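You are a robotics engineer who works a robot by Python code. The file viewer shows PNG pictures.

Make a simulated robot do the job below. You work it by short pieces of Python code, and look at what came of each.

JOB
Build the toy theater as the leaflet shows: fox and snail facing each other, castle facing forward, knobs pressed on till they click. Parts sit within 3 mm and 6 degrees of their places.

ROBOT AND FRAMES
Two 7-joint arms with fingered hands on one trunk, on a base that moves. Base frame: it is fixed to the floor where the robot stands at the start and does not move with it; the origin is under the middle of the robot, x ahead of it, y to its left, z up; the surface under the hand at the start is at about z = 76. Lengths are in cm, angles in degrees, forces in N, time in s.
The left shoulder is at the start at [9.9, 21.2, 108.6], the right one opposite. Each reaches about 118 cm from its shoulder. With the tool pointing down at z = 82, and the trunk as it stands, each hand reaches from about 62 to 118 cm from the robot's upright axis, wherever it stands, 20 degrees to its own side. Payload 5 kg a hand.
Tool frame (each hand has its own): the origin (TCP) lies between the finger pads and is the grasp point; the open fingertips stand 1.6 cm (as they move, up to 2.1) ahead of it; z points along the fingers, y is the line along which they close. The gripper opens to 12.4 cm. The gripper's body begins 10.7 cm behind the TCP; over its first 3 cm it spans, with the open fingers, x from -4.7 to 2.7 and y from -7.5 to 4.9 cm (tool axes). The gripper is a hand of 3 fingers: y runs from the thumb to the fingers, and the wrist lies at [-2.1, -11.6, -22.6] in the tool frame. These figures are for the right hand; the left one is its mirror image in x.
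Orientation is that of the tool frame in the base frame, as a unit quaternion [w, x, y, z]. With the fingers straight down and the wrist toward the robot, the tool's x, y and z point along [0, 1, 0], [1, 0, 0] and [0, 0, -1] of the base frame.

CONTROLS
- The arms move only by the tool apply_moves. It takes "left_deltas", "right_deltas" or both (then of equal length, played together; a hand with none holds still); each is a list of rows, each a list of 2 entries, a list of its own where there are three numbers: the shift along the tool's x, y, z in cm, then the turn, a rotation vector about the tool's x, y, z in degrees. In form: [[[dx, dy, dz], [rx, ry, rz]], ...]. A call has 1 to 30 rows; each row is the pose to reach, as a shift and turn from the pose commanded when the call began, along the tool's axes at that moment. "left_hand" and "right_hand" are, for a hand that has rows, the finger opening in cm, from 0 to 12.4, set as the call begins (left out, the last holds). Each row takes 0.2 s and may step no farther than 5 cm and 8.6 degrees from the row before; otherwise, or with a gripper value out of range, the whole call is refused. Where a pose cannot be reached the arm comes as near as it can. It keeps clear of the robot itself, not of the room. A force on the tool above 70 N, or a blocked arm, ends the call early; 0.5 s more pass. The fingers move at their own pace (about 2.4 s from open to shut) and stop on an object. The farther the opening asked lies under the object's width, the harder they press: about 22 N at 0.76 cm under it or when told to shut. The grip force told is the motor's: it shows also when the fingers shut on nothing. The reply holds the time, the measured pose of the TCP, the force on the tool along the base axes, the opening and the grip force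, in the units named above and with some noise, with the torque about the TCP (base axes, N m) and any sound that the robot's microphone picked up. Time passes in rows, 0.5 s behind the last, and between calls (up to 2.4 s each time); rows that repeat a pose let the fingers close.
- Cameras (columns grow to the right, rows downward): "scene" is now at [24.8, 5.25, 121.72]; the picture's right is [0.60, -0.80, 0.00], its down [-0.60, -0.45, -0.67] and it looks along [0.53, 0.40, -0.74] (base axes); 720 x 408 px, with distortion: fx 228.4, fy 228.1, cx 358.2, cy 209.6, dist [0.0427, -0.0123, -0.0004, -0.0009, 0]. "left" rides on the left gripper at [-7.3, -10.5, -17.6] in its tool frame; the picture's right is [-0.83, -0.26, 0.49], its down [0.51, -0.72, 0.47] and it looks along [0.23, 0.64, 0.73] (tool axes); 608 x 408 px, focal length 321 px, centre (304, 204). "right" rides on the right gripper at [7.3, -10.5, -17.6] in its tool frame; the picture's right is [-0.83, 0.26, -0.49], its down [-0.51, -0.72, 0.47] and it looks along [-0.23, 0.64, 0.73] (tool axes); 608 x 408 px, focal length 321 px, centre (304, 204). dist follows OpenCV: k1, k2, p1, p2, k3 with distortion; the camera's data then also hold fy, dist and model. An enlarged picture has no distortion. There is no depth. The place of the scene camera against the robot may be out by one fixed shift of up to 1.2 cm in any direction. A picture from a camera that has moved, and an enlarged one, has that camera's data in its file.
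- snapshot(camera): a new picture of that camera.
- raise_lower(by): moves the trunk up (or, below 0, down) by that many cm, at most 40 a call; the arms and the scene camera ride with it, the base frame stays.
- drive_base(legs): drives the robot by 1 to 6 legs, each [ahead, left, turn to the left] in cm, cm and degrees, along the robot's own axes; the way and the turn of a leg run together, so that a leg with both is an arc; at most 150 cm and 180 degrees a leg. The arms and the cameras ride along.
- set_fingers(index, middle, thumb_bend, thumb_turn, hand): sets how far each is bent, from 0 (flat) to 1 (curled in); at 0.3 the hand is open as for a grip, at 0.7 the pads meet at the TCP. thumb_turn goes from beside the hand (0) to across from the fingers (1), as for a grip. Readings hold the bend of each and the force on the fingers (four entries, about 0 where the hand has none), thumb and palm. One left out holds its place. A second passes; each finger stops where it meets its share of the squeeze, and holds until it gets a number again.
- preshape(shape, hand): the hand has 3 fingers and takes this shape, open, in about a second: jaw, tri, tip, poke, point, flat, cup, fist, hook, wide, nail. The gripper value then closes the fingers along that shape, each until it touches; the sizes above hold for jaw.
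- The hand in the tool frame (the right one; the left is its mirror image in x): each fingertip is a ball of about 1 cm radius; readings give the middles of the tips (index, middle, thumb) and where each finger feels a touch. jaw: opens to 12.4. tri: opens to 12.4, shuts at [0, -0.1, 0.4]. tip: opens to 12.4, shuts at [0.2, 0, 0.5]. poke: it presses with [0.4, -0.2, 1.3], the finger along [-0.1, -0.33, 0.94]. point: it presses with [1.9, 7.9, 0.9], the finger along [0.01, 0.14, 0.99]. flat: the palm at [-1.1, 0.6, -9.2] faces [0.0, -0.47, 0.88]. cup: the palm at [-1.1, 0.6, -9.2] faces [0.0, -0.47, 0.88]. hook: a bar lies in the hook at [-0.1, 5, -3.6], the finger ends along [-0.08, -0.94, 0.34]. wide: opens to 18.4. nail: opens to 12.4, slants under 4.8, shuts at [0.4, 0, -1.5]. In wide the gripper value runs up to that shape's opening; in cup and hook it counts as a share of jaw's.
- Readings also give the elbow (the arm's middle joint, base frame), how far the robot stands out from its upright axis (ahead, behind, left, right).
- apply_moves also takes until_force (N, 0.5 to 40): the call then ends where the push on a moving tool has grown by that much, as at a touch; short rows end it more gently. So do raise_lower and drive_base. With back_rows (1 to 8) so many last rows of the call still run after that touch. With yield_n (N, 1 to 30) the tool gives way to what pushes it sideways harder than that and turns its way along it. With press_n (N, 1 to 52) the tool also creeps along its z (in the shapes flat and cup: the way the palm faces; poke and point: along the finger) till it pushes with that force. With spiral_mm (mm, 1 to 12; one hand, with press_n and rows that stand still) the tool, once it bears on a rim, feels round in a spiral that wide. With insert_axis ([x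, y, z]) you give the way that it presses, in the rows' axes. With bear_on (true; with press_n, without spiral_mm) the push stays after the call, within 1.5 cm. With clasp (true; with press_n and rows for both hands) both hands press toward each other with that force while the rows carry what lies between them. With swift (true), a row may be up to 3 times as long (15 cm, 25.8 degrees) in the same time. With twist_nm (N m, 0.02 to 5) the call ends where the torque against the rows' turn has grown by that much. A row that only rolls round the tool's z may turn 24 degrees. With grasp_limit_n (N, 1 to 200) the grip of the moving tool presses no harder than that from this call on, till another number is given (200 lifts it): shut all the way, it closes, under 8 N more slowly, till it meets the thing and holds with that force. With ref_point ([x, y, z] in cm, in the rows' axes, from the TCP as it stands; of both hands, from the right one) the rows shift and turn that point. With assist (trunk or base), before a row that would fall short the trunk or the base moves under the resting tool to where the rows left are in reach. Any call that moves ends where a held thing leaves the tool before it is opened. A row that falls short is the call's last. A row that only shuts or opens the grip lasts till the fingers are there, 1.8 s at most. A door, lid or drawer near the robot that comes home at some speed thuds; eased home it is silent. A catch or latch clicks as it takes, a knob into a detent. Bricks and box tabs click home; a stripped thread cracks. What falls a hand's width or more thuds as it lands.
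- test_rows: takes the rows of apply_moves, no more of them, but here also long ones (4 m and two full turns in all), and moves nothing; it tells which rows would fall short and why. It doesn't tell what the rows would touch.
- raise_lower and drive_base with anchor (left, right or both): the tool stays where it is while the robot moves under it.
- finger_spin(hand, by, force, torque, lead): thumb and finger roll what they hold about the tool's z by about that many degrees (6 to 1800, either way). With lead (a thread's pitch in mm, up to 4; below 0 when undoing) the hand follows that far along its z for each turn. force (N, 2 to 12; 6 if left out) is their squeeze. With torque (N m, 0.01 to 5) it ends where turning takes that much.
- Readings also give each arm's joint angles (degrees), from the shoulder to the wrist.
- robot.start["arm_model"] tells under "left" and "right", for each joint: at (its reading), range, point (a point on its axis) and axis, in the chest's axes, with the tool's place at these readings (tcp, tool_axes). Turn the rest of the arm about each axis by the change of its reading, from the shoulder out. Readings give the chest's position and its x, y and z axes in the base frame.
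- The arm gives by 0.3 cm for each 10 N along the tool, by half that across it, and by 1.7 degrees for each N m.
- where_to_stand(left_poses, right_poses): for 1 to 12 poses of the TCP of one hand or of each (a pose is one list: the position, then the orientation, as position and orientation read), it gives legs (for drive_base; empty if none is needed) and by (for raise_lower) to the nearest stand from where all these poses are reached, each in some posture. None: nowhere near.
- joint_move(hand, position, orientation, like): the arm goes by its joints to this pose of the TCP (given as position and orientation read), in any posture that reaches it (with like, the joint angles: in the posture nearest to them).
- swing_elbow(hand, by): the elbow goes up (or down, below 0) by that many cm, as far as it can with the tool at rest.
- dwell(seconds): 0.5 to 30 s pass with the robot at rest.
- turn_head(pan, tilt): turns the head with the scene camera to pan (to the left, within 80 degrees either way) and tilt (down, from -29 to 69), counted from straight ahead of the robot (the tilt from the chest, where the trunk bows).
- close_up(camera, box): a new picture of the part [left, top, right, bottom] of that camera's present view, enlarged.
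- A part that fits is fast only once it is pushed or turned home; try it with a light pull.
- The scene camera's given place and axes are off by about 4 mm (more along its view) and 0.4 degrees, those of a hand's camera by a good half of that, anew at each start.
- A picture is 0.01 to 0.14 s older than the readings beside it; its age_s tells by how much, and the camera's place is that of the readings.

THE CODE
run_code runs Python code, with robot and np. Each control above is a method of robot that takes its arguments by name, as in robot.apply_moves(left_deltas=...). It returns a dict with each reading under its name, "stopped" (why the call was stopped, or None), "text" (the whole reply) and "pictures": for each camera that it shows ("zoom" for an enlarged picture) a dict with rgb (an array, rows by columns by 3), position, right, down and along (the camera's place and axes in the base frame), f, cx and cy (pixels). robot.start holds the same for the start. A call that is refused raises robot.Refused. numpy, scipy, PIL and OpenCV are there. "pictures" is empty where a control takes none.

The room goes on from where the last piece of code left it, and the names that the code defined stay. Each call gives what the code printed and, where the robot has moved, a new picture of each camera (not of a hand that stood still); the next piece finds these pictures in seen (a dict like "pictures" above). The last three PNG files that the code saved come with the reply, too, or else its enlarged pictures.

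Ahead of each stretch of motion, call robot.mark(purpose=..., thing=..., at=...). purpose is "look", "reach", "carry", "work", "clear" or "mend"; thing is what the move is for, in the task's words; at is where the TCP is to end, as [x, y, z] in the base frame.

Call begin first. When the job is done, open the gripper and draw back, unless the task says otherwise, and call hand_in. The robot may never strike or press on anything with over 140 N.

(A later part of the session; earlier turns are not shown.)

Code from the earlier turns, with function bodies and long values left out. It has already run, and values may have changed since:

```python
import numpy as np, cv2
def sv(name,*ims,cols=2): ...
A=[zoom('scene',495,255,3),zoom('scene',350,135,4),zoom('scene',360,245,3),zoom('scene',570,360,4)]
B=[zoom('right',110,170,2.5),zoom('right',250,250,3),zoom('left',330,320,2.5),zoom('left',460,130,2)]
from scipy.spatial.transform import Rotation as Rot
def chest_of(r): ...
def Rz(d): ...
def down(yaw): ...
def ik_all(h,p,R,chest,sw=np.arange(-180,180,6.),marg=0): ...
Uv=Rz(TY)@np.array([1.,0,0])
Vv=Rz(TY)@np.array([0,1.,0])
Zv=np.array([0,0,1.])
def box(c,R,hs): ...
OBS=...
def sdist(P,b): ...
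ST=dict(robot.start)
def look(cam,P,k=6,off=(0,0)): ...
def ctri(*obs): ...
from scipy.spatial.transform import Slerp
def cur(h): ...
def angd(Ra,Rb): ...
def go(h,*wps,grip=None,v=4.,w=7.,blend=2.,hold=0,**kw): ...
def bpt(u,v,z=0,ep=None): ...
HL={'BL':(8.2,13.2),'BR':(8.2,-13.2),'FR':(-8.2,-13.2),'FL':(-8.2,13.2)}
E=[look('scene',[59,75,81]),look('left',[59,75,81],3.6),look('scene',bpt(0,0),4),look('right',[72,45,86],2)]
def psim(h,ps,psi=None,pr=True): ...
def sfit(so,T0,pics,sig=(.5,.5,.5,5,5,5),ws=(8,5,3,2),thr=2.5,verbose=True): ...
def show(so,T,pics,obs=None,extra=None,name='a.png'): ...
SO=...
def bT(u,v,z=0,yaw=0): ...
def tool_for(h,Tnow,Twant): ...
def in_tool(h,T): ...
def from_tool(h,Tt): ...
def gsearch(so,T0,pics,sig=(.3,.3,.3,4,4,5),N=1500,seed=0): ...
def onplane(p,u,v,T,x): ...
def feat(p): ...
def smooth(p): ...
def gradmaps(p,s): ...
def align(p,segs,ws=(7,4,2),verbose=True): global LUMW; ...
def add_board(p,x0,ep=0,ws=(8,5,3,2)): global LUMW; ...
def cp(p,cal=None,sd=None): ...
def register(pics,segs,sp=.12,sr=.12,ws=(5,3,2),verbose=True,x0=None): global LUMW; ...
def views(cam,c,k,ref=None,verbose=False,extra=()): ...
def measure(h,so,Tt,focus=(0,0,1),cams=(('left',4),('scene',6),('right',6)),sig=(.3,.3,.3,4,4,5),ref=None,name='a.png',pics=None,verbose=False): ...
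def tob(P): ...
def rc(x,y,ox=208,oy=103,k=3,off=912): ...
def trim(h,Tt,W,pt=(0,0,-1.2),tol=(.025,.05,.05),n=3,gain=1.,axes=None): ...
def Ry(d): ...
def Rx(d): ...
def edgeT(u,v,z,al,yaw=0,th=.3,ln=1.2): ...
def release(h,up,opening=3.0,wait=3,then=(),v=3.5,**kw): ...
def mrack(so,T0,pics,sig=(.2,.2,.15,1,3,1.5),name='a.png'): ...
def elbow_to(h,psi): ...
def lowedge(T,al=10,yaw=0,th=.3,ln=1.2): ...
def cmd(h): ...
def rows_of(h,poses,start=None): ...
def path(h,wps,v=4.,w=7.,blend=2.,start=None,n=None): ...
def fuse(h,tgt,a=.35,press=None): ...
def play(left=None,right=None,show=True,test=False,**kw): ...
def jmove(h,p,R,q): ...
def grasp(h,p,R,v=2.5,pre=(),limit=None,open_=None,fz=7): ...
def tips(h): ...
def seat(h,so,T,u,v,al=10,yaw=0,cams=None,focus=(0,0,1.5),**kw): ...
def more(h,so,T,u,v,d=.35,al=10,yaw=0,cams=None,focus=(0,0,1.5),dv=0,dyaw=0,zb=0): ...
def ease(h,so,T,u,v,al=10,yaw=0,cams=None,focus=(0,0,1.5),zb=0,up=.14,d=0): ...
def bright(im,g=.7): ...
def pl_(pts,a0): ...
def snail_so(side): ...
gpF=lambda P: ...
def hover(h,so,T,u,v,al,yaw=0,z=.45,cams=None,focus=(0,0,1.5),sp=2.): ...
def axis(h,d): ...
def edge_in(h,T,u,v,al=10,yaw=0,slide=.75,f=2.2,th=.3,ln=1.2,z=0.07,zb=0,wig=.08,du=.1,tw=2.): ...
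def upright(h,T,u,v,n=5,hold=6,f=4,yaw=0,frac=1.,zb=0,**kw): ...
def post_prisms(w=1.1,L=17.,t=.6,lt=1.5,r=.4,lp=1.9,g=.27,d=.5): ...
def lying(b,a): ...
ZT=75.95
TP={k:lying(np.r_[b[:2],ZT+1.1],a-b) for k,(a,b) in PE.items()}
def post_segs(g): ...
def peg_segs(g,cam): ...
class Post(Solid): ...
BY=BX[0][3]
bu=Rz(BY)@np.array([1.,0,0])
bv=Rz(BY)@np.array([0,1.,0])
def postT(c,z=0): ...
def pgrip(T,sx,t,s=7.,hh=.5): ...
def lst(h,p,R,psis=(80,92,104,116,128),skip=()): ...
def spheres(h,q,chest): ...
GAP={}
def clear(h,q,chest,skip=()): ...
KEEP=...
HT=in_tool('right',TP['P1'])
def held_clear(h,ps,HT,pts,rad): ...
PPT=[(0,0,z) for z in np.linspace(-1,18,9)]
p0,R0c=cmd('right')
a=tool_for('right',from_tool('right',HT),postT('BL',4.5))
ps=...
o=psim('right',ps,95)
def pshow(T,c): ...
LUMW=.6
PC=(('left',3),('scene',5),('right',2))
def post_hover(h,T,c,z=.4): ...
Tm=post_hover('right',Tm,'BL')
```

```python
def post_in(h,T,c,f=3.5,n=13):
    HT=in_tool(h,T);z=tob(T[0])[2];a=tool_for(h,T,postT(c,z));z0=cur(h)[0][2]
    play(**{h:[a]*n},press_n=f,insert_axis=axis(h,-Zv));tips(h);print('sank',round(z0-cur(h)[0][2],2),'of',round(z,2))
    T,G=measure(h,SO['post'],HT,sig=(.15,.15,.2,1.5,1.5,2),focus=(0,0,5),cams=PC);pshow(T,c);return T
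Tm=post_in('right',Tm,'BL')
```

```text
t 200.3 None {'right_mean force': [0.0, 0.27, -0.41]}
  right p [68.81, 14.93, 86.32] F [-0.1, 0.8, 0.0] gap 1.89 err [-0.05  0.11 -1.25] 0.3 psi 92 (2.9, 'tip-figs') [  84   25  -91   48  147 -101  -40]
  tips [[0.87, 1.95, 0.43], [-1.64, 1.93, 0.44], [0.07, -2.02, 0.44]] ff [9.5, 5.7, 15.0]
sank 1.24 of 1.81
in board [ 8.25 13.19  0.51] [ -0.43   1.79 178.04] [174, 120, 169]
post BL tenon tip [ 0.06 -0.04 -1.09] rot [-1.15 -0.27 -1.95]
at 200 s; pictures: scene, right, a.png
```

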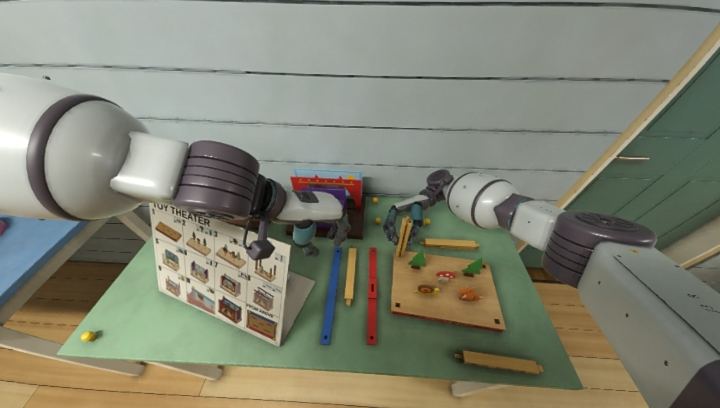

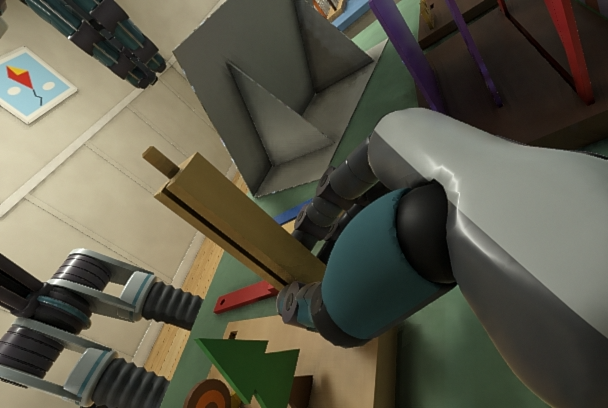

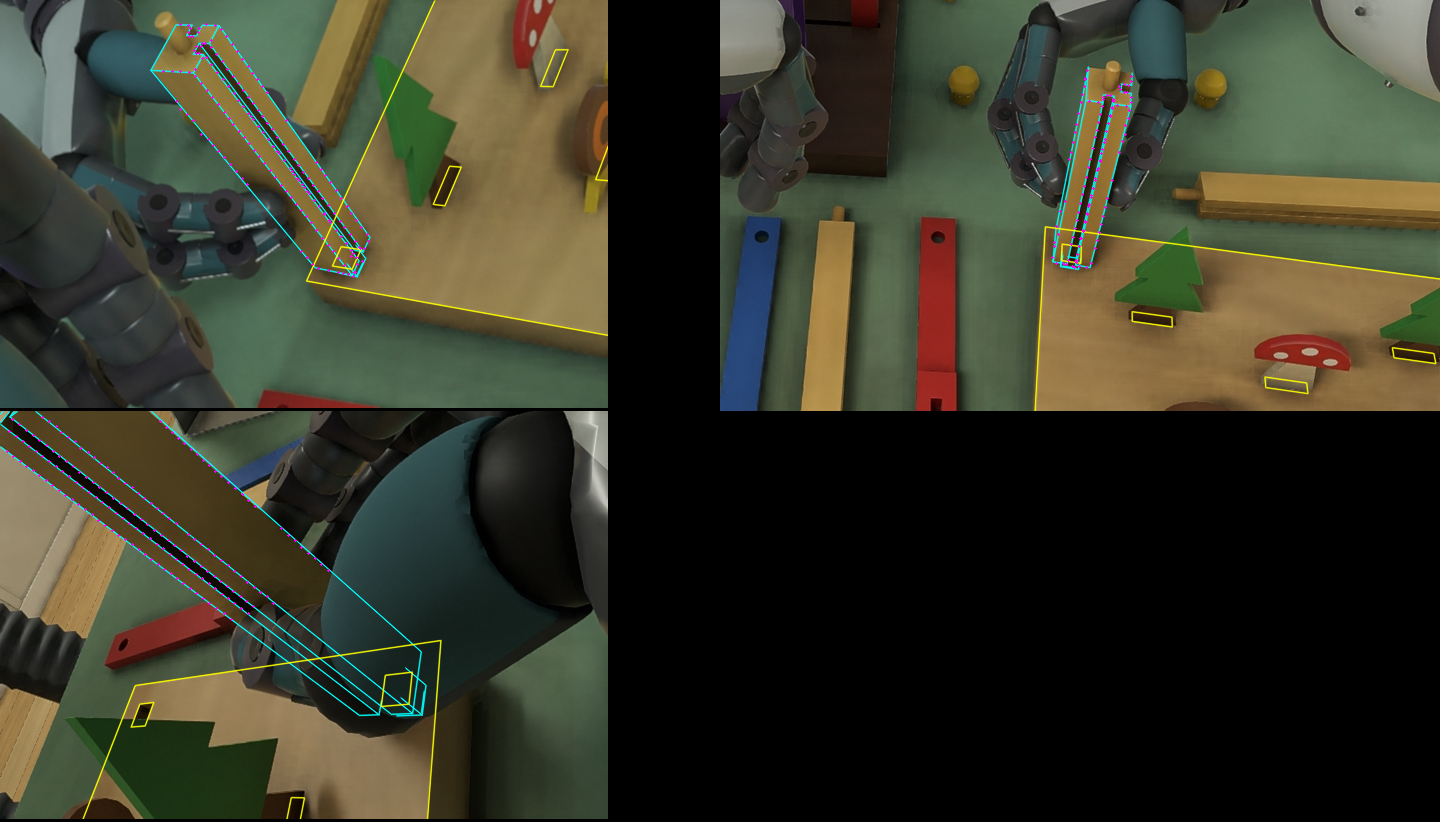

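```python
Tm=post_in('right',Tm,'BL',f=6,n=7)
```

```text
t 201.9 None {'right_mean force': [-0.22, -0.21, 2.34]}
  right p [68.92, 14.76, 85.77] F [0.1, -0.4, 5.6] gap 1.89 err [ 0.1  -0.06 -0.55] 0.2 psi 92 (3.1, 'tip-figs') [  83   23  -91   45  146 -104  -42]
  tips [[0.81, 1.94, 0.51], [-1.49, 1.89, 0.38], [0.07, -2.02, 0.44]] ff [13.9, 7.5, 21.9]
sank 0.55 of 0.51
in board [ 8.25 13.16  0.06] [  0.05   0.89 178.95] [181, 113, 165]
post BL tenon tip [ 0.05 -0.05 -1.54] rot [-0.57  0.03 -1.05]
at 202 s; pictures: scene, right, a.png
```

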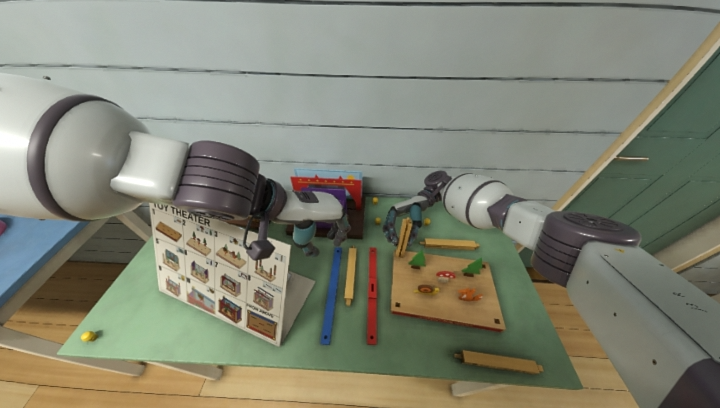

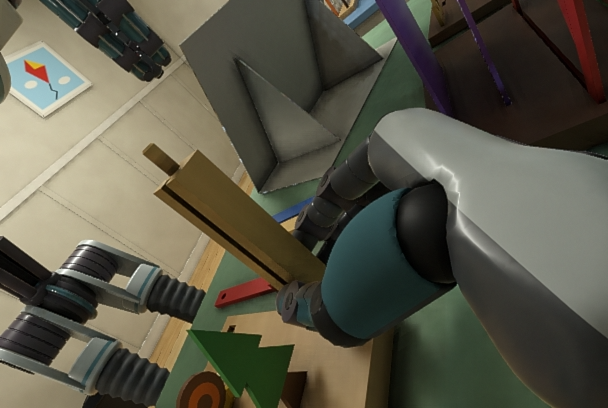

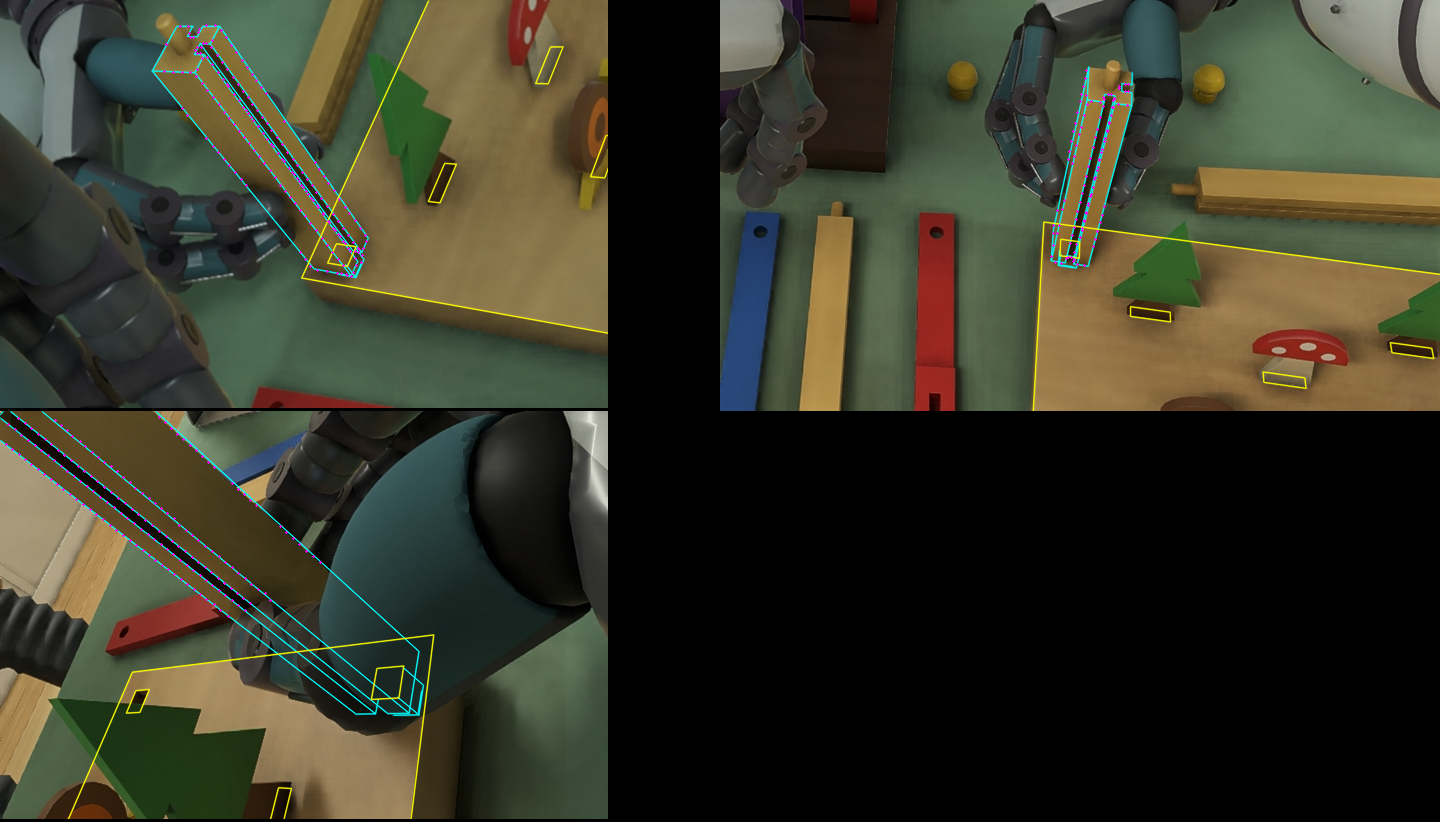

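```python
def add_post(c): OBS['post'+c]=box(bpt(*HL[c],9.4),Rz(BY),[1.2,1.2,9.4])
add_post('BL')
OBS['figs']=box(bpt(-1.3,0,3.5),Rz(BY),[2.7,9,3.5]);OBS['treeL']=box(bpt(4.2,8,5),Rz(BY),[.3,2,5]);OBS['treeR']=box(bpt(4.2,-8,5),Rz(BY),[.3,2,5]);OBS['board']=box(bpt(0,0,-1.5),Rz(BY),[10,15,1.5])
TP['P2']=(np.r_[TP['P2'][0][:2],ZT+1.2],TP['P2'][1]);GAP['right']=4
for t in (0,6,12):
    print('t',t);lst('right',*pgrip(TP['P2'],1,t,hh=.6),(75,100),skip=('board',));lst('right',*pgrip(postT('BR'),1,t,hh=.6),(50,65,80,100),skip=('board',))
g2=pgrip(TP['P2'],1,5,hh=.6)
p,R=cmd('right');Rup=Rot.from_rotvec(np.radians(-35)*bv).as_matrix()@R
pre=(g2[0]+14*Zv+2*bu,g2[1])
ps=path('right',[(p+2.2*bu+.5*Zv,Rot.from_rotvec(np.radians(-10)*bv).as_matrix()@R,1.5),(p+6*bu+3*Zv-1*bv,Rup),(p+10*bu+8*Zv-9*bv,down(BY+75)),pre],v=3.5,w=8,blend=1.5)
print(len(ps),Rup[:,2]);o=psim('right',ps,92);print([x[2] for x in o[::2] if x]);print([np.round(x[1][3:]).astype(int).tolist() if x else None for x in o[::3]])
```

```text
t 0
   75.0 [  50   55  -52  107 -150   57 -132] (4.0, 'hand-treeR')
   75.0 [ 50  55 -52 107  30 -57  48] (4.0, 'hand-treeR')
   100.0 [  86   61  -98  107 -150   47 -109] (4.0, 'hand-treeR')
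   100.0 [ 86  61 -98 107  30 -47  71] (4.0, 'hand-treeR')
   50.0 [ 13  35   8  84 -50  60 172] (2.6, 'tip-treeR')
   50.0 [ 13  35   8  84 130 -60  -8] (2.6, 'tip-treeR')
   65.0 [ 13  45  -3  84 -34  53 163] (2.6, 'tip-treeR')
   65.0 [ 13  45  -3  84 146 -53 -17] (2.6, 'tip-treeR')
   80.0 [ 15  55 -17  84 -15  48 150] (2.6, 'tip-treeR')
   100.0 [ 28  66 -43  84  12  48 132] (2.6, 'tip-treeR')
t 6
   75.0 [  53   54  -55  107 -155   62 -131] (3.8, 'hand-treeR')
   75.0 [ 53  54 -55 107  25 -62  49] (3.9, 'hand-treeR')
   100.0 [  87   59 -100  107 -153   53 -109] (3.8, 'hand-treeR')
   100.0 [  87   59 -100  107   27  -53   71] (3.9, 'hand-treeR')
   50.0 [ 13  36   9  87 124 -58  -6] (2.6, 'tip-treeR')
   65.0 [ 12  46  -2  87 -40  50 165] (2.6, 'tip-treeR')
   65.0 [ 12  46  -2  87 140 -50 -15] (2.6, 'tip-treeR')
   80.0 [ 14  56 -15  87 -21  45 153] (2.6, 'tip-treeR')
   80.0 [ 14  56 -15  87 159 -45 -27] (2.6, 'tip-treeR')
   100.0 [ 27  68 -41  87   7  43 132] (2.6, 'tip-treeR')
t 12
   75.0 [  55   53  -58  108 -159   68 -130] (2.9, 'cam-treeL')
   75.0 [ 55  53 -58 108  21 -68  50] (3.0, 'cam-treeL')
   100.0 [  88   56 -102  108 -155   59 -109] (2.9, 'cam-treeL')
   100.0 [  88   56 -102  108   25  -59   71] (3.0, 'cam-treeL')
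   50.0 [ 12  37  10  90 118 -57  -3] (2.6, 'tip-treeR')
   65.0 [ 11  47   0  90 -47  48 169] (2.6, 'tip-treeR')
   65.0 [ 11  47   0  90 133 -48 -11] (2.6, 'tip-treeR')
   80.0 [ 13  57 -13  90 -28  41 156] (2.6, 'tip-treeR')
   80.0 [ 13  57 -13  90 152 -41 -24] (2.6, 'tip-treeR')
   100.0 [ 26  70 -39  90   3  38 134] (2.6, 'tip-treeR')
20 [-0.57 -0.2  -0.8 ]
unreach 0 min (0.6, 'tip-postBL') psi [92, 92, 92, 92, 92, 92, 92] end q [ 92.  63. -88. 113.  41. -62.  59.] marg 12
[(0.6, 'tip-postBL'), (1.6, 'tip-postBL'), (3.6, 'tip-postBL'), (5.5, 'fing-postBL'), (7.2, 'fing-postBL'), (9.1, 'fing-postBL'), (10.6, 'fing-postBL'), (11.8, 'tip-treeR'), (10.9, 'tip-treeR'), (10.4, 'tip-treeR')]
[[46, 145, -103, -43], [58, 137, -89, -50], [77, 125, -70, -49], [94, 108, -52, -41], [103, 84, -44, -10], [110, 59, -48, 28], [113, 43, -60, 56]]
at 202 s; pictures: none, as the robot has not moved
```

```python
TT=8;g2=pgrip(TP['P2'],1,TT,hh=.6);pre=(g2[0]+11*Zv+1*bu,g2[1])
ps=path('right',[(p+2.2*bu+.5*Zv,Rot.from_rotvec(np.radians(-10)*bv).as_matrix()@R,1.5),(p+6*bu+3*Zv-1*bv,Rup),(p+10*bu+7*Zv-9*bv,down(BY+75)),pre],v=3.5,w=8,blend=1.5)
o=psim('right',ps[3:],92)
robot.mark(purpose='clear',thing='post',at=[float(x) for x in ps[5][0]])
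r=play(right=[(p,R)]*4+ps[:6],right_hand=4.4,show=False)
robot.mark(purpose='reach',thing='post',at=[float(x) for x in g2[0]])
r=play(right=ps[6:])
def mpost(k,cams):
    global LUMW
    o=LUMW;LUMW=.15;c=TP[k][0]+8*TP[k][1][:,2];pics=[look(cam,c,z) for cam,z in cams]
    T,obs=sfit(SO['post'],TP[k],pics,sig=(.05,.3,.3,1.5,.01,.01),ws=(9,6,3,2),verbose=False);print(T[0],TP[k][0],angd(T[1],TP[k][1]));show(SO['post'],T,pics,obs);LUMW=o
    TP[k]=(np.r_[(T[0]*.7+TP[k][0]*.3)[:2],ZT+1.2],T[1])
mpost('P2',(('right',1.6),('left',4)))
```

```text
unreach 0 min (2.6, 'tip-postBL') psi [92, 92, 92, 92, 92, 92] end q [ 88.  62. -88. 114.  36. -64.  61.] marg 26
t 209.6 None {}
  right p [83.06, -0.33, 88.71] F [0.2, 0.0, 0.0] gap 4.36 err [ 0.07  0.06 -0.04] 0.4 psi 95 (9.2, 'tip-treeR') [ 92  62 -94 114  36 -62  63]
[84.79 -7.04 77.32] [84.87 -7.12 77.15] 0.5212378078715838
at 210 s; pictures: scene, right, a.png
```

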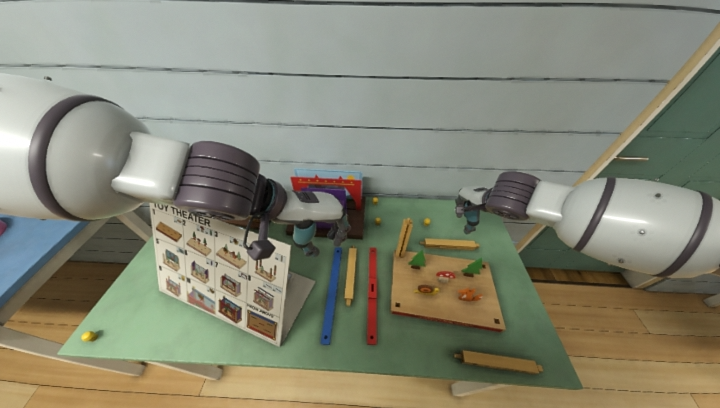

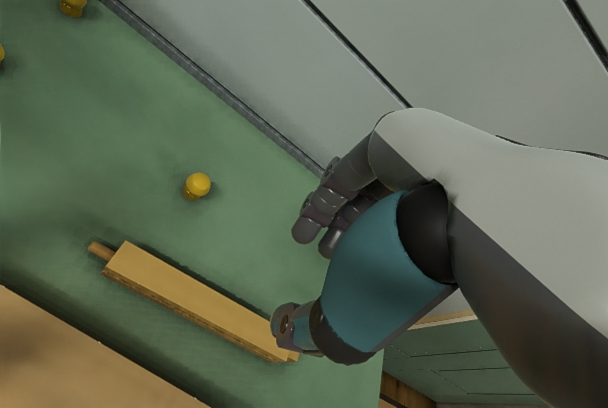

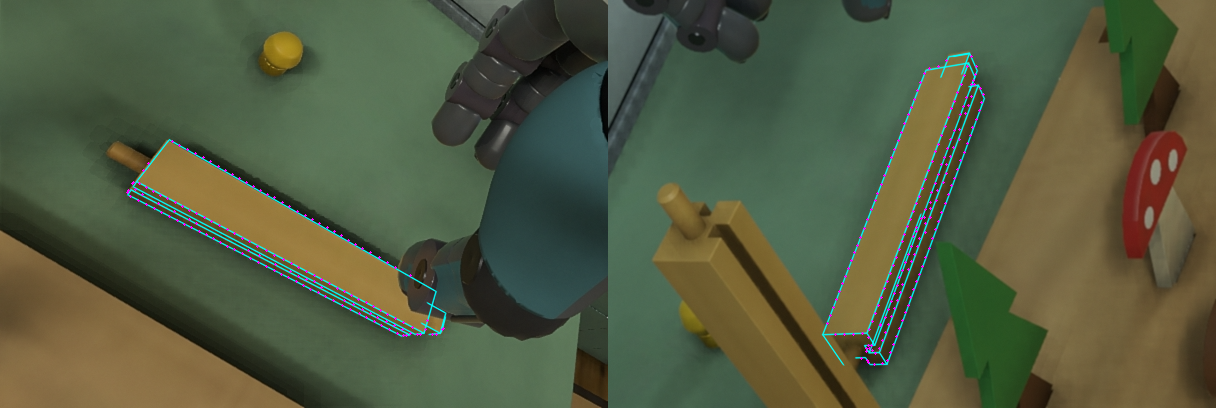

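```python
def grasp_post(h,k,sx,t,hh,s=7.,pre=()):
    g=pgrip(TP[k],sx,t,s=s,hh=hh)
    go(h,*pre,(g[0]-3*g[1][:,2],g[1]),v=2.5,blend=1,show=False)
    r=play(**{h:path(h,[g],v=1.,blend=1)},until_force=4)
    r=play(**{h:[cmd(h)]*3},**{h+'_hand':0},show=False)
    if ST[h+'_grasp_force']<12: r=play(**{h:[cmd(h)]*3},show=False)
    tips(h);print(' F',ST[h+'_contact_force'],'gf',ST[h+'_grasp_force'],'heights',[float(np.round((cur(h)[0]+cur(h)[1]@np.array(x))[2]-ZT,2)) for x in r.get(h+'_touch',[])])
    return min(ST[h+'_finger forces'][i] for i in (0,1,4))>1.5
ok=grasp_post('right','P2',1,TT,.62)
if ok:
    HT=in_tool('right',TP['P2'])
    robot.mark(purpose='carry',thing='post',at=[float(x) for x in bpt(8.2,-13.2,7)])
    p0,R0c=cmd('right');a=tool_for('right',from_tool('right',HT),postT('BR',4.5))
    ps=path('right',[(p0+2*Zv,R0c,1.),(p0+8*Zv-2*bv,R0c),(a[0]+3*Zv+3*bu,Slerp([0,1],Rot.from_matrix([R0c,a[1]]))(.8).as_matrix()),a+(2.,)],v=3.5,w=7,blend=1.5)
    o=psim('right',ps,95);print(held_clear('right',ps[2:],HT,PPT,1.7));print([np.round(x[1][3:]).astype(int).tolist() if x else None for x in o[::3]]);print(play(right=ps,test=True)[:100])
```

```text
t 213.0 stopped in row 4 (right hand): the force on the tool changed by as much as was asked; the commanded pose now lies on the row's line, as far along as the tool got {}
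  right p [82.09, -0.75, 77.87] F [-0.9, -0.3, 0.3] gap 4.34 err [ 0.04 -0.12  0.1 ] 0.2 psi 98 (2.6, 'tip-board') [ 85  58 -97 108  26 -56  70]
  tips [[0.83, 1.76, 0.48], [-1.46, 1.75, 0.53], [0.1, -2.17, 0.35]] ff [12.8, 8.7, 21.1]
 F [1.1, 0.0, 0.3] gf 21.7 heights [1.37, 1.58, 1.62]
unreach 0 min (2.5, 'tip-board') psi [97, 97, 97, 103, 105, 95, 85] end q [ 12.  62. -14.  93. 163. -40. -27.] marg 1
(1.8, 'board', 16)
[[108, 26, -57, 69], [112, 31, -58, 66], [113, 43, -44, 62], [110, 67, -22, 52], [105, 139, -15, -10], [98, 161, -30, -27], [93, 163, -40, -27]]
every row is in reach
right fingertips at the last pose, as now bent (base frame): [[78.3, -9.8, 91.
at 215 s; pictures: scene, right
```

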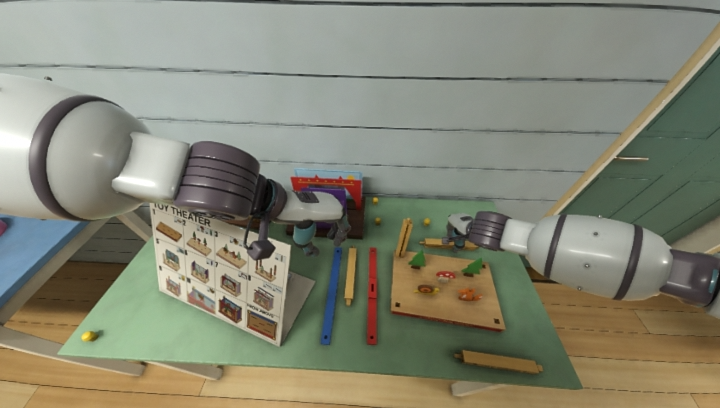

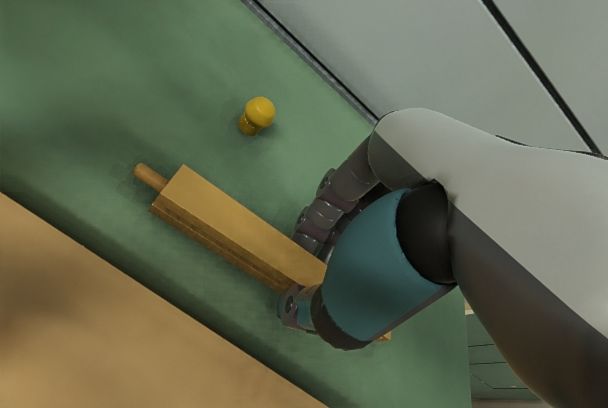

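```python
r=play(right=ps+[ps[-1]]);tips('right')
LUMW=.6;PC=(('left',4),('scene',5),('right',2))
Tm,G=measure('right',SO['post'],HT,sig=(.3,.3,.3,3,3,5),focus=(0,0,5),cams=PC);pshow(Tm,'BR')
Tm=post_hover('right',Tm,'BR')
```

```text
t 220.0 None {}
  right p [76.85, -11.13, 90.25] F [0.0, -0.2, -1.1] gap 1.61 err [-0.03 -0.06 -0.05] 0.6 psi 85 (2.9, 'tip-treeR') [ 12  62 -15  93 162 -40 -27]
  tips [[0.94, 1.56, 0.46], [-1.64, 1.65, 0.57], [0.1, -2.17, 0.35]] ff [11.8, 9.2, 22.1]
in board [  7.83 -13.13   4.46] [ 1.84  0.49 93.08] [130, 208, 160]
post BR tenon tip [-0.42  0.09  2.86] rot [0.85 1.47 3.09]
t 221.3 None {}
  right p [77.06, -10.95, 88.04] F [-0.6, 0.5, -0.4] gap 1.6 err [0.07 0.11 0.23] 0.5 psi 79 (2.4, 'tip-treeR') [  9  56  -9  93 154 -38 -24]
  tips [[0.78, 1.66, 0.49], [-1.48, 1.58, 0.51], [0.1, -2.17, 0.35]] ff [11.8, 9.4, 22.0]
in board [  8.16 -13.24   2.03] [ 0.19  0.91 89.85] [152, 193, 140]
post BR tenon tip [-0.06 -0.05  0.43] rot [-0.46  0.7  -0.15]
at 221 s; pictures: scene, right, a.png
```

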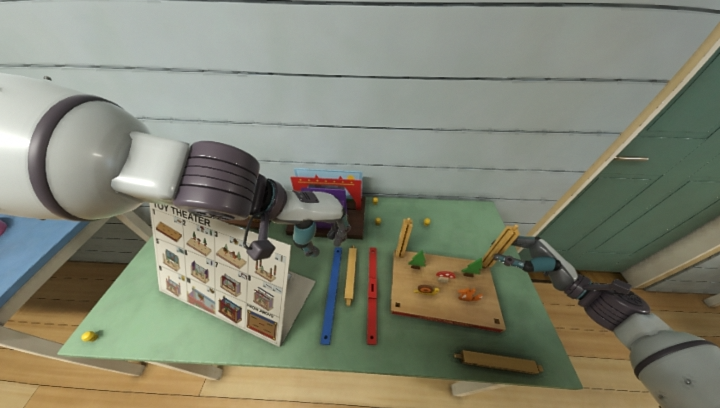

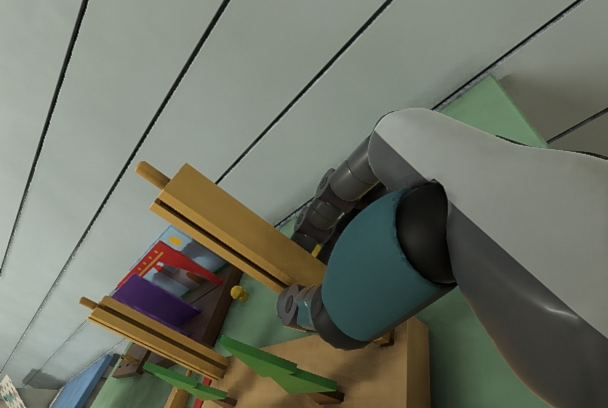

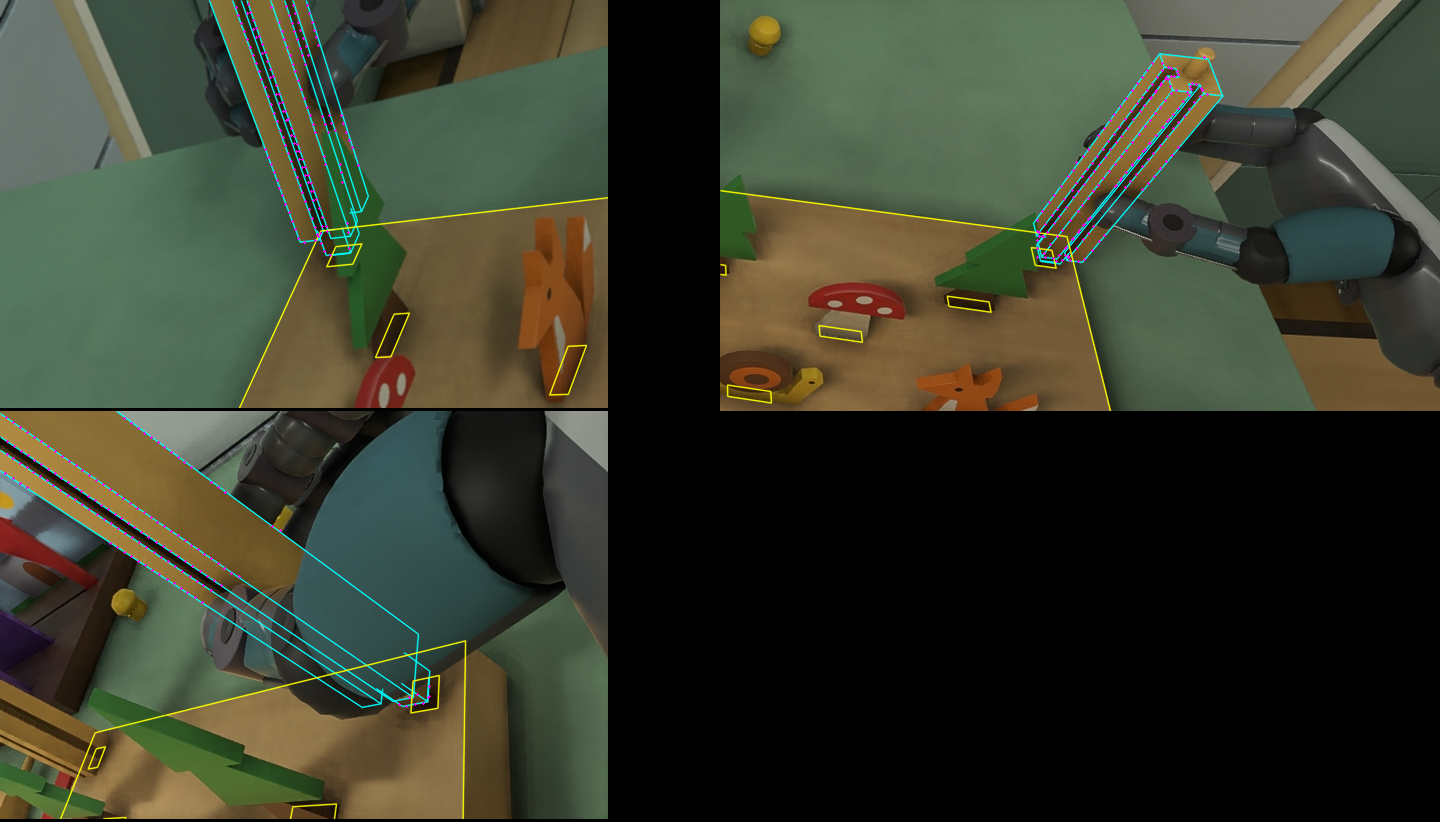

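```python
def post_in(h,T,c,f=5.5,n=14):
    HT=in_tool(h,T);z=tob(T[0])[2];a=tool_for(h,T,postT(c,z));z0=cur(h)[0][2]
    dz=max(z-1.65,0);ps=[(a[0]-dz*Zv*min(1,(i+1)/2),a[1]) for i in range(n)]
    play(**{h:ps},press_n=f,insert_axis=axis(h,-Zv));tips(h);print('sank',round(z0-cur(h)[0][2],2),'of',round(z,2))
    T,G=measure(h,SO['post'],HT,sig=(.15,.15,.2,1.5,1.5,2),focus=(0,0,5),cams=PC);pshow(T,c);return T
Tm=post_in('right',Tm,'BR')
```

```text
t 224.2 None {'right_mean force': [0.13, -0.39, 0.67]}
  right p [76.99, -10.97, 85.85] F [1.3, -0.7, 5.1] gap 1.64 err [-0.03  0.01 -1.81] 0.3 psi 77 (2.5, 'tip-treeR') [ 10  54  -9  90 154 -40 -26]
  tips [[0.89, 1.58, 0.5], [-1.48, 1.58, 0.51], [0.12, -2.19, 0.38]] ff [12.4, 9.4, 22.7]
sank 2.19 of 2.03
in board [  8.18 -13.15   0.1 ] [ 0.45  0.58 89.33] [172, 175, 148]
post BR tenon tip [-0.04  0.04 -1.5 ] rot [-0.08  0.65 -0.67]
at 224 s; pictures: scene, right, a.png
```

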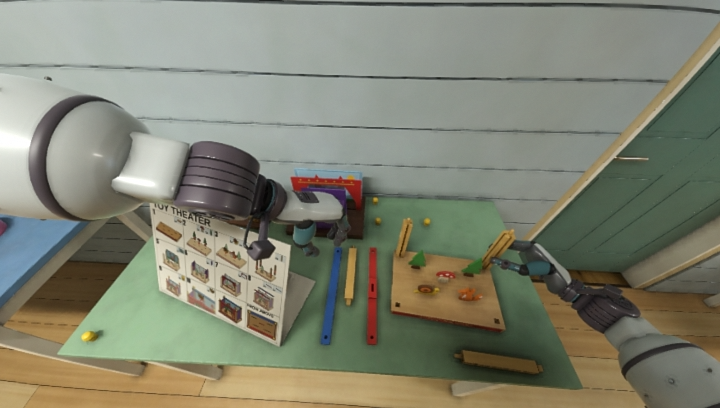

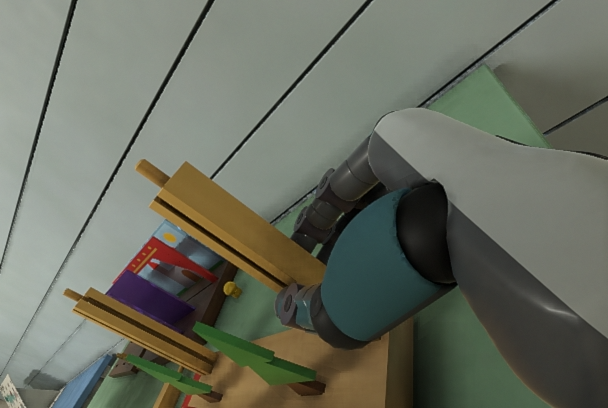

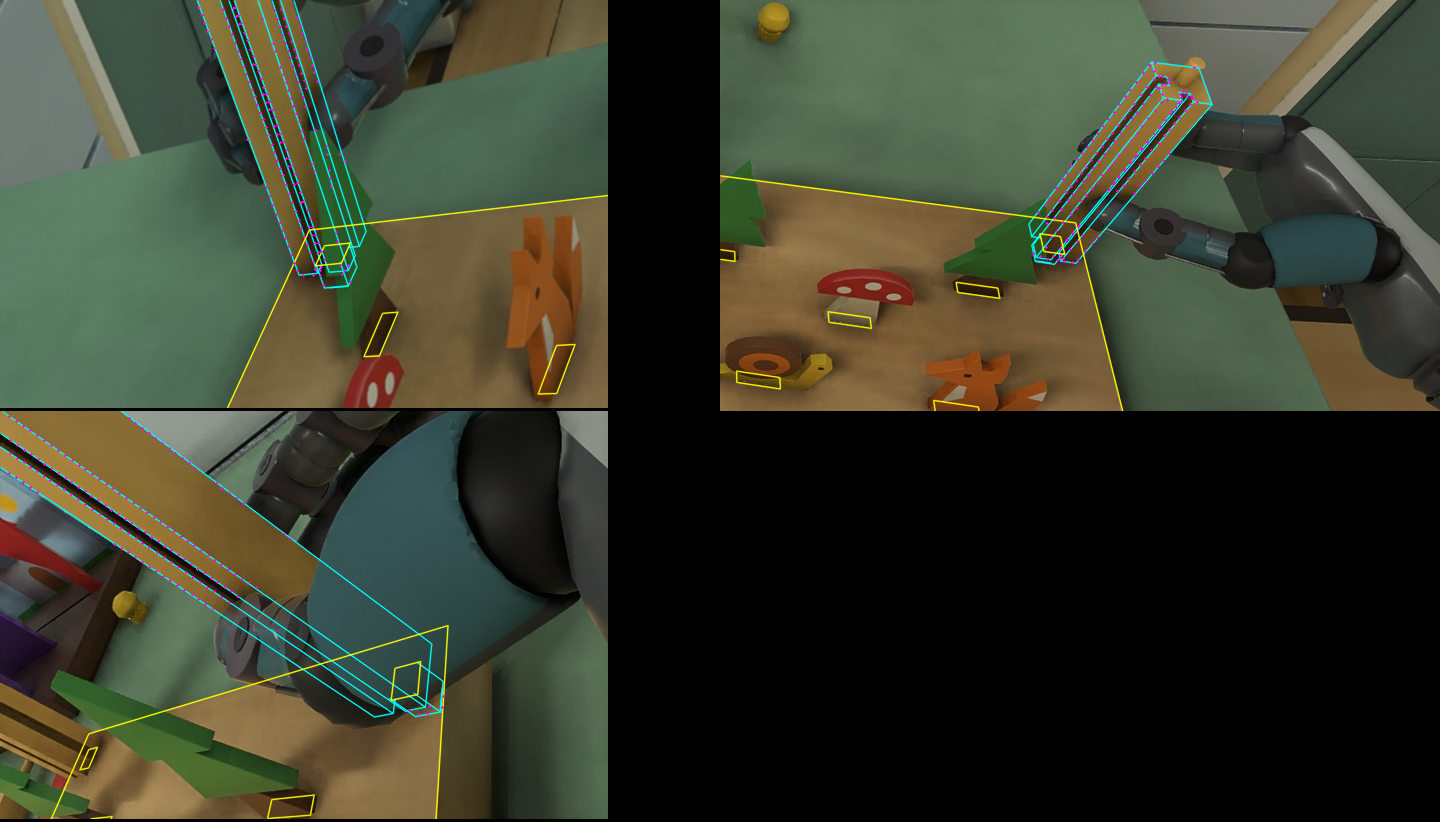

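```python
tp=lambda c:bpt(*HL[c],17)
I=[look('right',tp('BR'),5),look('left',tp('BL'),6),look('right',[72,37,94],6),KEEP['panR']]
sv('a.png',*[bright(p['rgb']) for p in I])
```

```text
at 224 s; pictures: a.png
```

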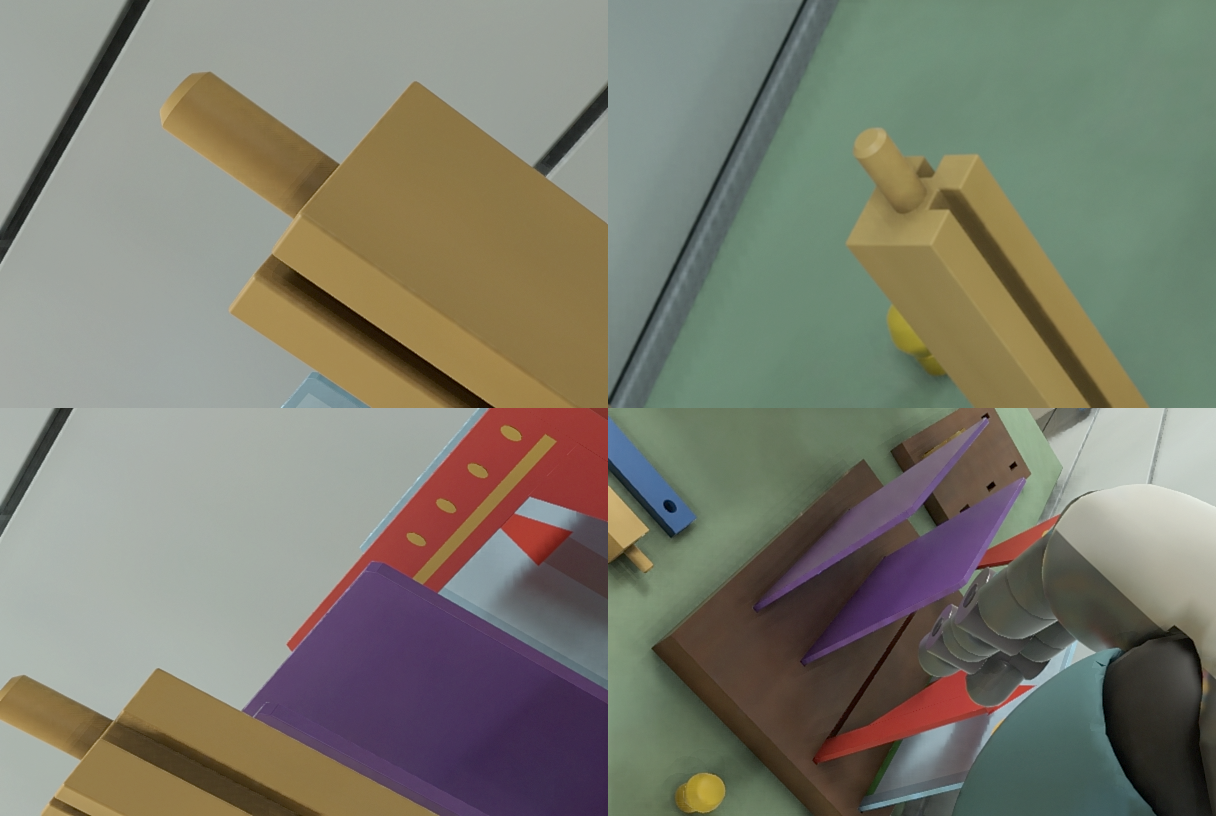

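```python
add_post('BR')
GAP['left']=4
def rngc(h,p,R,ch,skip=('board',),th=1.8):
    ok=sorted(set(int(psi) for psi,q in ik_all(h,p,R,ch,sw=np.arange(-30,151,10.),marg=4) if q[1]<90 and clear(h,q,ch,skip)[0]>th))
    if not ok: return '-'
    s=[[ok[0],ok[0]]]
    for v in ok[1:]:
        if v-s[-1][1]<=10: s[-1][1]=v
        else: s.append([v,v])
    return ','.join('%d:%d'%tuple(x) for x in s)
for k in ('P3','P4'): TP[k]=(np.r_[TP[k][0][:2],ZT+1.2],TP[k][1])
KQ={'P4':('right',*pgrip(TP['P4'],1,10)),'FR':('right',*pgrip(postT('FR'),1,10)),'P3':('left',*pgrip(TP['P3'],-1,10)),'FL':('left',*pgrip(postT('FL'),-1,10)),'P3r':('right',*pgrip(TP['P3'],-1,0)),
 'bk pick':('right',[79,48,93],down(21)),'bk over':('right',bpt(8.2,0,34),down(BY)),'fr over':('right',bpt(-8.2,0,34),down(BY)),'fr in':('right',bpt(-8.2,0,15),down(BY)),
 'sL':('right',bpt(0,13.2,34),down(BY+90)),'sR':('right',bpt(0,-13.2,34),down(BY+90)),'blue':('right',[48,29,77.5],down(112)),'red':('right',[54,18,77.5],down(112)),'k1':('right',[88,33,78.5],down(90)),'k4':('left',[9,79,78.5],down(90))}
for u,v,dz in [(8,-2,0),(2,-2,0),(-4,-2,0),(-10,-2,0),(-4,-12,0),(-4,-2,-8),(-10,-2,-8),(-10,-12,-8)]:
    xy=u*Uv+v*Vv;c0=chest_of(ST);ch=(c0[0]-np.r_[ST['robot x, y, heading'][:2],0]+xy-.25*dz*Uv+dz*Zv,c0[1])
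    print((u,v,dz),' '.join('%s=%s'%(k,rngc(h,p,R,ch,('board','panels') if 'pick' in k else ('board',))) for k,(h,p,R) in KQ.items()))
```

```text
(8, -2, 0) P4=- FR=-10:80 P3=- FL=- P3r=- bk pick=0:140 bk over=50:110 fr over=- fr in=- sL=40:120 sR=50:90 blue=-20:130 red=-10:120 k1=30:130 k4=-30:110
(2, -2, 0) P4=-10:120 FR=-10:90 P3=- FL=- P3r=- bk pick=10:140 bk over=50:120 fr over=- fr in=- sL=30:120 sR=50:100 blue=-20:130 red=-10:130 k1=40:140 k4=-30:110
(-4, -2, 0) P4=-10:120 FR=-20:90 P3=- FL=- P3r=- bk pick=10:140 bk over=40:120 fr over=60:110 fr in=-20:110 sL=30:130 sR=40:110 blue=-10:130 red=-10:130 k1=- k4=-30:110
(-10, -2, 0) P4=-20:120 FR=-20:100 P3=- FL=- P3r=- bk pick=- bk over=-20:-20,20:120 fr over=50:110 fr in=-20:120 sL=30:130 sR=40:110 blue=-10:130 red=-20:130 k1=- k4=-30:110
(-4, -12, 0) P4=-20:120 FR=-30:60 P3=- FL=- P3r=- bk pick=- bk over=50:130 fr over=70:130 fr in=-10:120 sL=30:130 sR=40:110 blue=-10:130 red=-10:130 k1=- k4=-30:110
(-4, -2, -8) P4=- FR=-20:80 P3=- FL=- P3r=- bk pick=10:140 bk over=50:120 fr over=70:100 fr in=- sL=40:120 sR=50:100 blue=-10:130 red=10:130 k1=60:140 k4=-30:100
(-10, -2, -8) P4=-20:110 FR=-20:90 P3=- FL=- P3r=- bk pick=20:140 bk over=40:120 fr over=60:110 fr in=30:110 sL=40:130 sR=50:110 blue=-10:130 red=0:130 k1=- k4=-30:100
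(-10, -12, -8) P4=-20:110 FR=-20:60 P3=- FL=- P3r=- bk pick=- bk over=50:130 fr over=70:120 fr in=40:130 sL=30:140 sR=40:110 blue=0:140 red=-10:130 k1=- k4=-30:100
at 224 s; pictures: none, as the robot has not moved
```

```python
def best(h,p,R,ch,skip=('board',)):
    s=[(clear(h,q,ch,skip),int(psi),np.round(q).astype(int).tolist()) for psi,q in ik_all(h,p,R,ch,sw=np.arange(-30,151,10.),marg=4) if q[1]<90]
    if not s: return '-'
    b=max(s,key=lambda x:x[0][0]);ok=[x[1] for x in s if x[0][0]>b[0][0]-.8];return '%.1f %s psi %d:%d'%(b[0][0],b[0][1],min(ok),max(ok))
def stand_ch(u,v,dz=0,hd=0):
    xy=u*Uv+v*Vv;c0=chest_of(ST);return (Rz(hd)@(c0[0]-np.r_[ST['robot x, y, heading'][:2],0]-.25*dz*Uv)+xy+dz*Zv,Rz(hd)@c0[1])
ch=stand_ch(-3,-2)
for h,sx in (('left',-1),('left',1),('right',1),('right',-1)):
    for t,s in ((0,7),(18,7),(18,11),(40,9)):
        print(h,sx,t,s,' | '.join(n+' '+best(h,*pgrip(T,sx,t,s=s),ch) for n,T in (('P3',TP['P3']),('P4',TP['P4']),('FL',postT('FL')),('FR',postT('FR')))))
```

```text
left -1 0 7 P3 0.8 cam-postBL psi 100:130 | P4 7.7 hand-figs psi 40:90 | FL 0.9 wrist-leaf psi -20:40 | FR -
left -1 18 7 P3 -1.0 wrist-postBL psi 100:130 | P4 4.8 cam-figs psi 20:120 | FL 2.2 wrist-leaf psi -20:80 | FR -
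left -1 18 11 P3 -1.4 wrist-postBL psi 100:130 | P4 4.9 cam-figs psi 20:130 | FL 3.3 wrist-leaf psi -20:120 | FR -
left -1 40 9 P3 1.3 wrist-postBL psi 120:130 | P4 0.6 cam-figs psi 0:130 | FL 3.8 tip-figs psi -20:120 | FR -
left 1 0 7 P3 -0.4 fore-leaf psi 130:130 | P4 8.2 hand-table psi 0:100 | FL -4.0 fore-leaf psi 130:130 | FR 0.5 cam-table psi -30:110
left 1 18 7 P3 1.8 fore-leaf psi 130:130 | P4 7.4 hand-table psi -20:120 | FL -0.6 fore-leaf psi 130:130 | FR 3.6 tip-figs psi -20:120
left 1 18 11 P3 0.3 wrist-panels psi 110:130 | P4 7.4 hand-table psi -20:120 | FL 1.8 fore-leaf psi 130:130 | FR 5.0 tip-figs psi -20:120
left 1 40 9 P3 -5.9 wrist-panels psi 30:130 | P4 5.2 hand-table psi -30:100 | FL 4.0 tip-figs psi 110:130 | FR 4.0 tip-figs psi -10:130
right 1 0 7 P3 -1.3 wrist-leaf psi 90:140 | P4 8.1 hand-table psi -10:120 | FL - | FR 3.6 tip-figs psi -20:90
right 1 18 7 P3 1.3 cam-panels psi 100:140 | P4 8.0 hand-table psi -10:120 | FL - | FR 3.6 tip-figs psi -20:90
right 1 18 11 P3 -2.7 cam-panels psi 100:130 | P4 8.0 hand-table psi -10:120 | FL - | FR 5.0 tip-figs psi -20:90
right 1 40 9 P3 -5.4 cam-panels psi 120:130 | P4 6.5 hand-table psi -20:120 | FL 4.0 tip-figs psi 120:130 | FR 4.0 tip-figs psi -20:120
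right -1 0 7 P3 1.1 wrist-postBL psi -20:130 | P4 6.8 hand-figs psi 80:120 | FL -0.1 cam-table psi -20:10 | FR 1.4 cam-table psi -10:130
right -1 18 7 P3 -2.0 fore-postBL psi 0:130 | P4 6.0 hand-figs psi 90:120 | FL 3.3 tip-figs psi -20:10 | FR 3.4 tip-figs psi -20:120
right -1 18 11 P3 -1.1 fore-postBL psi 110:130 | P4 6.1 hand-figs psi 90:130 | FL 4.8 tip-figs psi -20:10 | FR 4.8 tip-figs psi -20:120
right -1 40 9 P3 -2.5 fore-postBL psi 120:130 | P4 3.0 wrist-figs psi 100:130 | FL 3.7 tip-figs psi -20:130 | FR 3.7 tip-figs psi -10:110
at 224 s; pictures: none, as the robot has not moved
```

```python
PI=[A[1],E[3],B[3],KEEP['panR'],look('right',[72,45,88],4),look('scene',[72,45,88],4)]
cs={'pur1':(((A[1],192,137),(E[3],33,203)),((A[1],417,162),(E[3],295,305))),'pur2':(((A[1],220,102),(E[3],101,128)),((A[1],435,126),(E[3],336,231))),
    'red':(((A[1],182,62),(E[3],82,26)),((A[1],524,99),(E[3],437,191))),'back':(((A[1],205,38),(B[3],58,200)),((A[1],533,70),(E[3],463,140)))}
for k,(l,r_) in cs.items():
    a,ea=ctri(*l);b,eb=ctri(*r_);print(k,a,b,ea,eb,np.linalg.norm(a-b),np.degrees(np.arctan2(*(a-b)[[1,0]]))-90);cs[k]=(a,b)
sv('a.png',PI[0],PI[1],PI[4],PI[5])
```

```text
pur1 [63.56 49.64 93.16] [69.58 36.06 93.29] [0.05 0.05] [0.04 0.04] 14.847455577669868 23.89672597715392
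pur2 [68.2  51.65 93.2 ] [74.13 37.98 93.27] [0.04 0.04] [0.01 0.01] 14.894487919748487 23.460174324509893
red [71.   58.12 93.31] [81.15 35.58 93.19] [0.04 0.04] [0.07 0.07] 24.716031088492347 24.23091258535088
back [75.27 59.93 93.31] [85.32 37.32 93.32] [0.09 0.09] [0.01 0.01] 24.74678342852532 23.955571215626264
at 224 s; pictures: a.png
```

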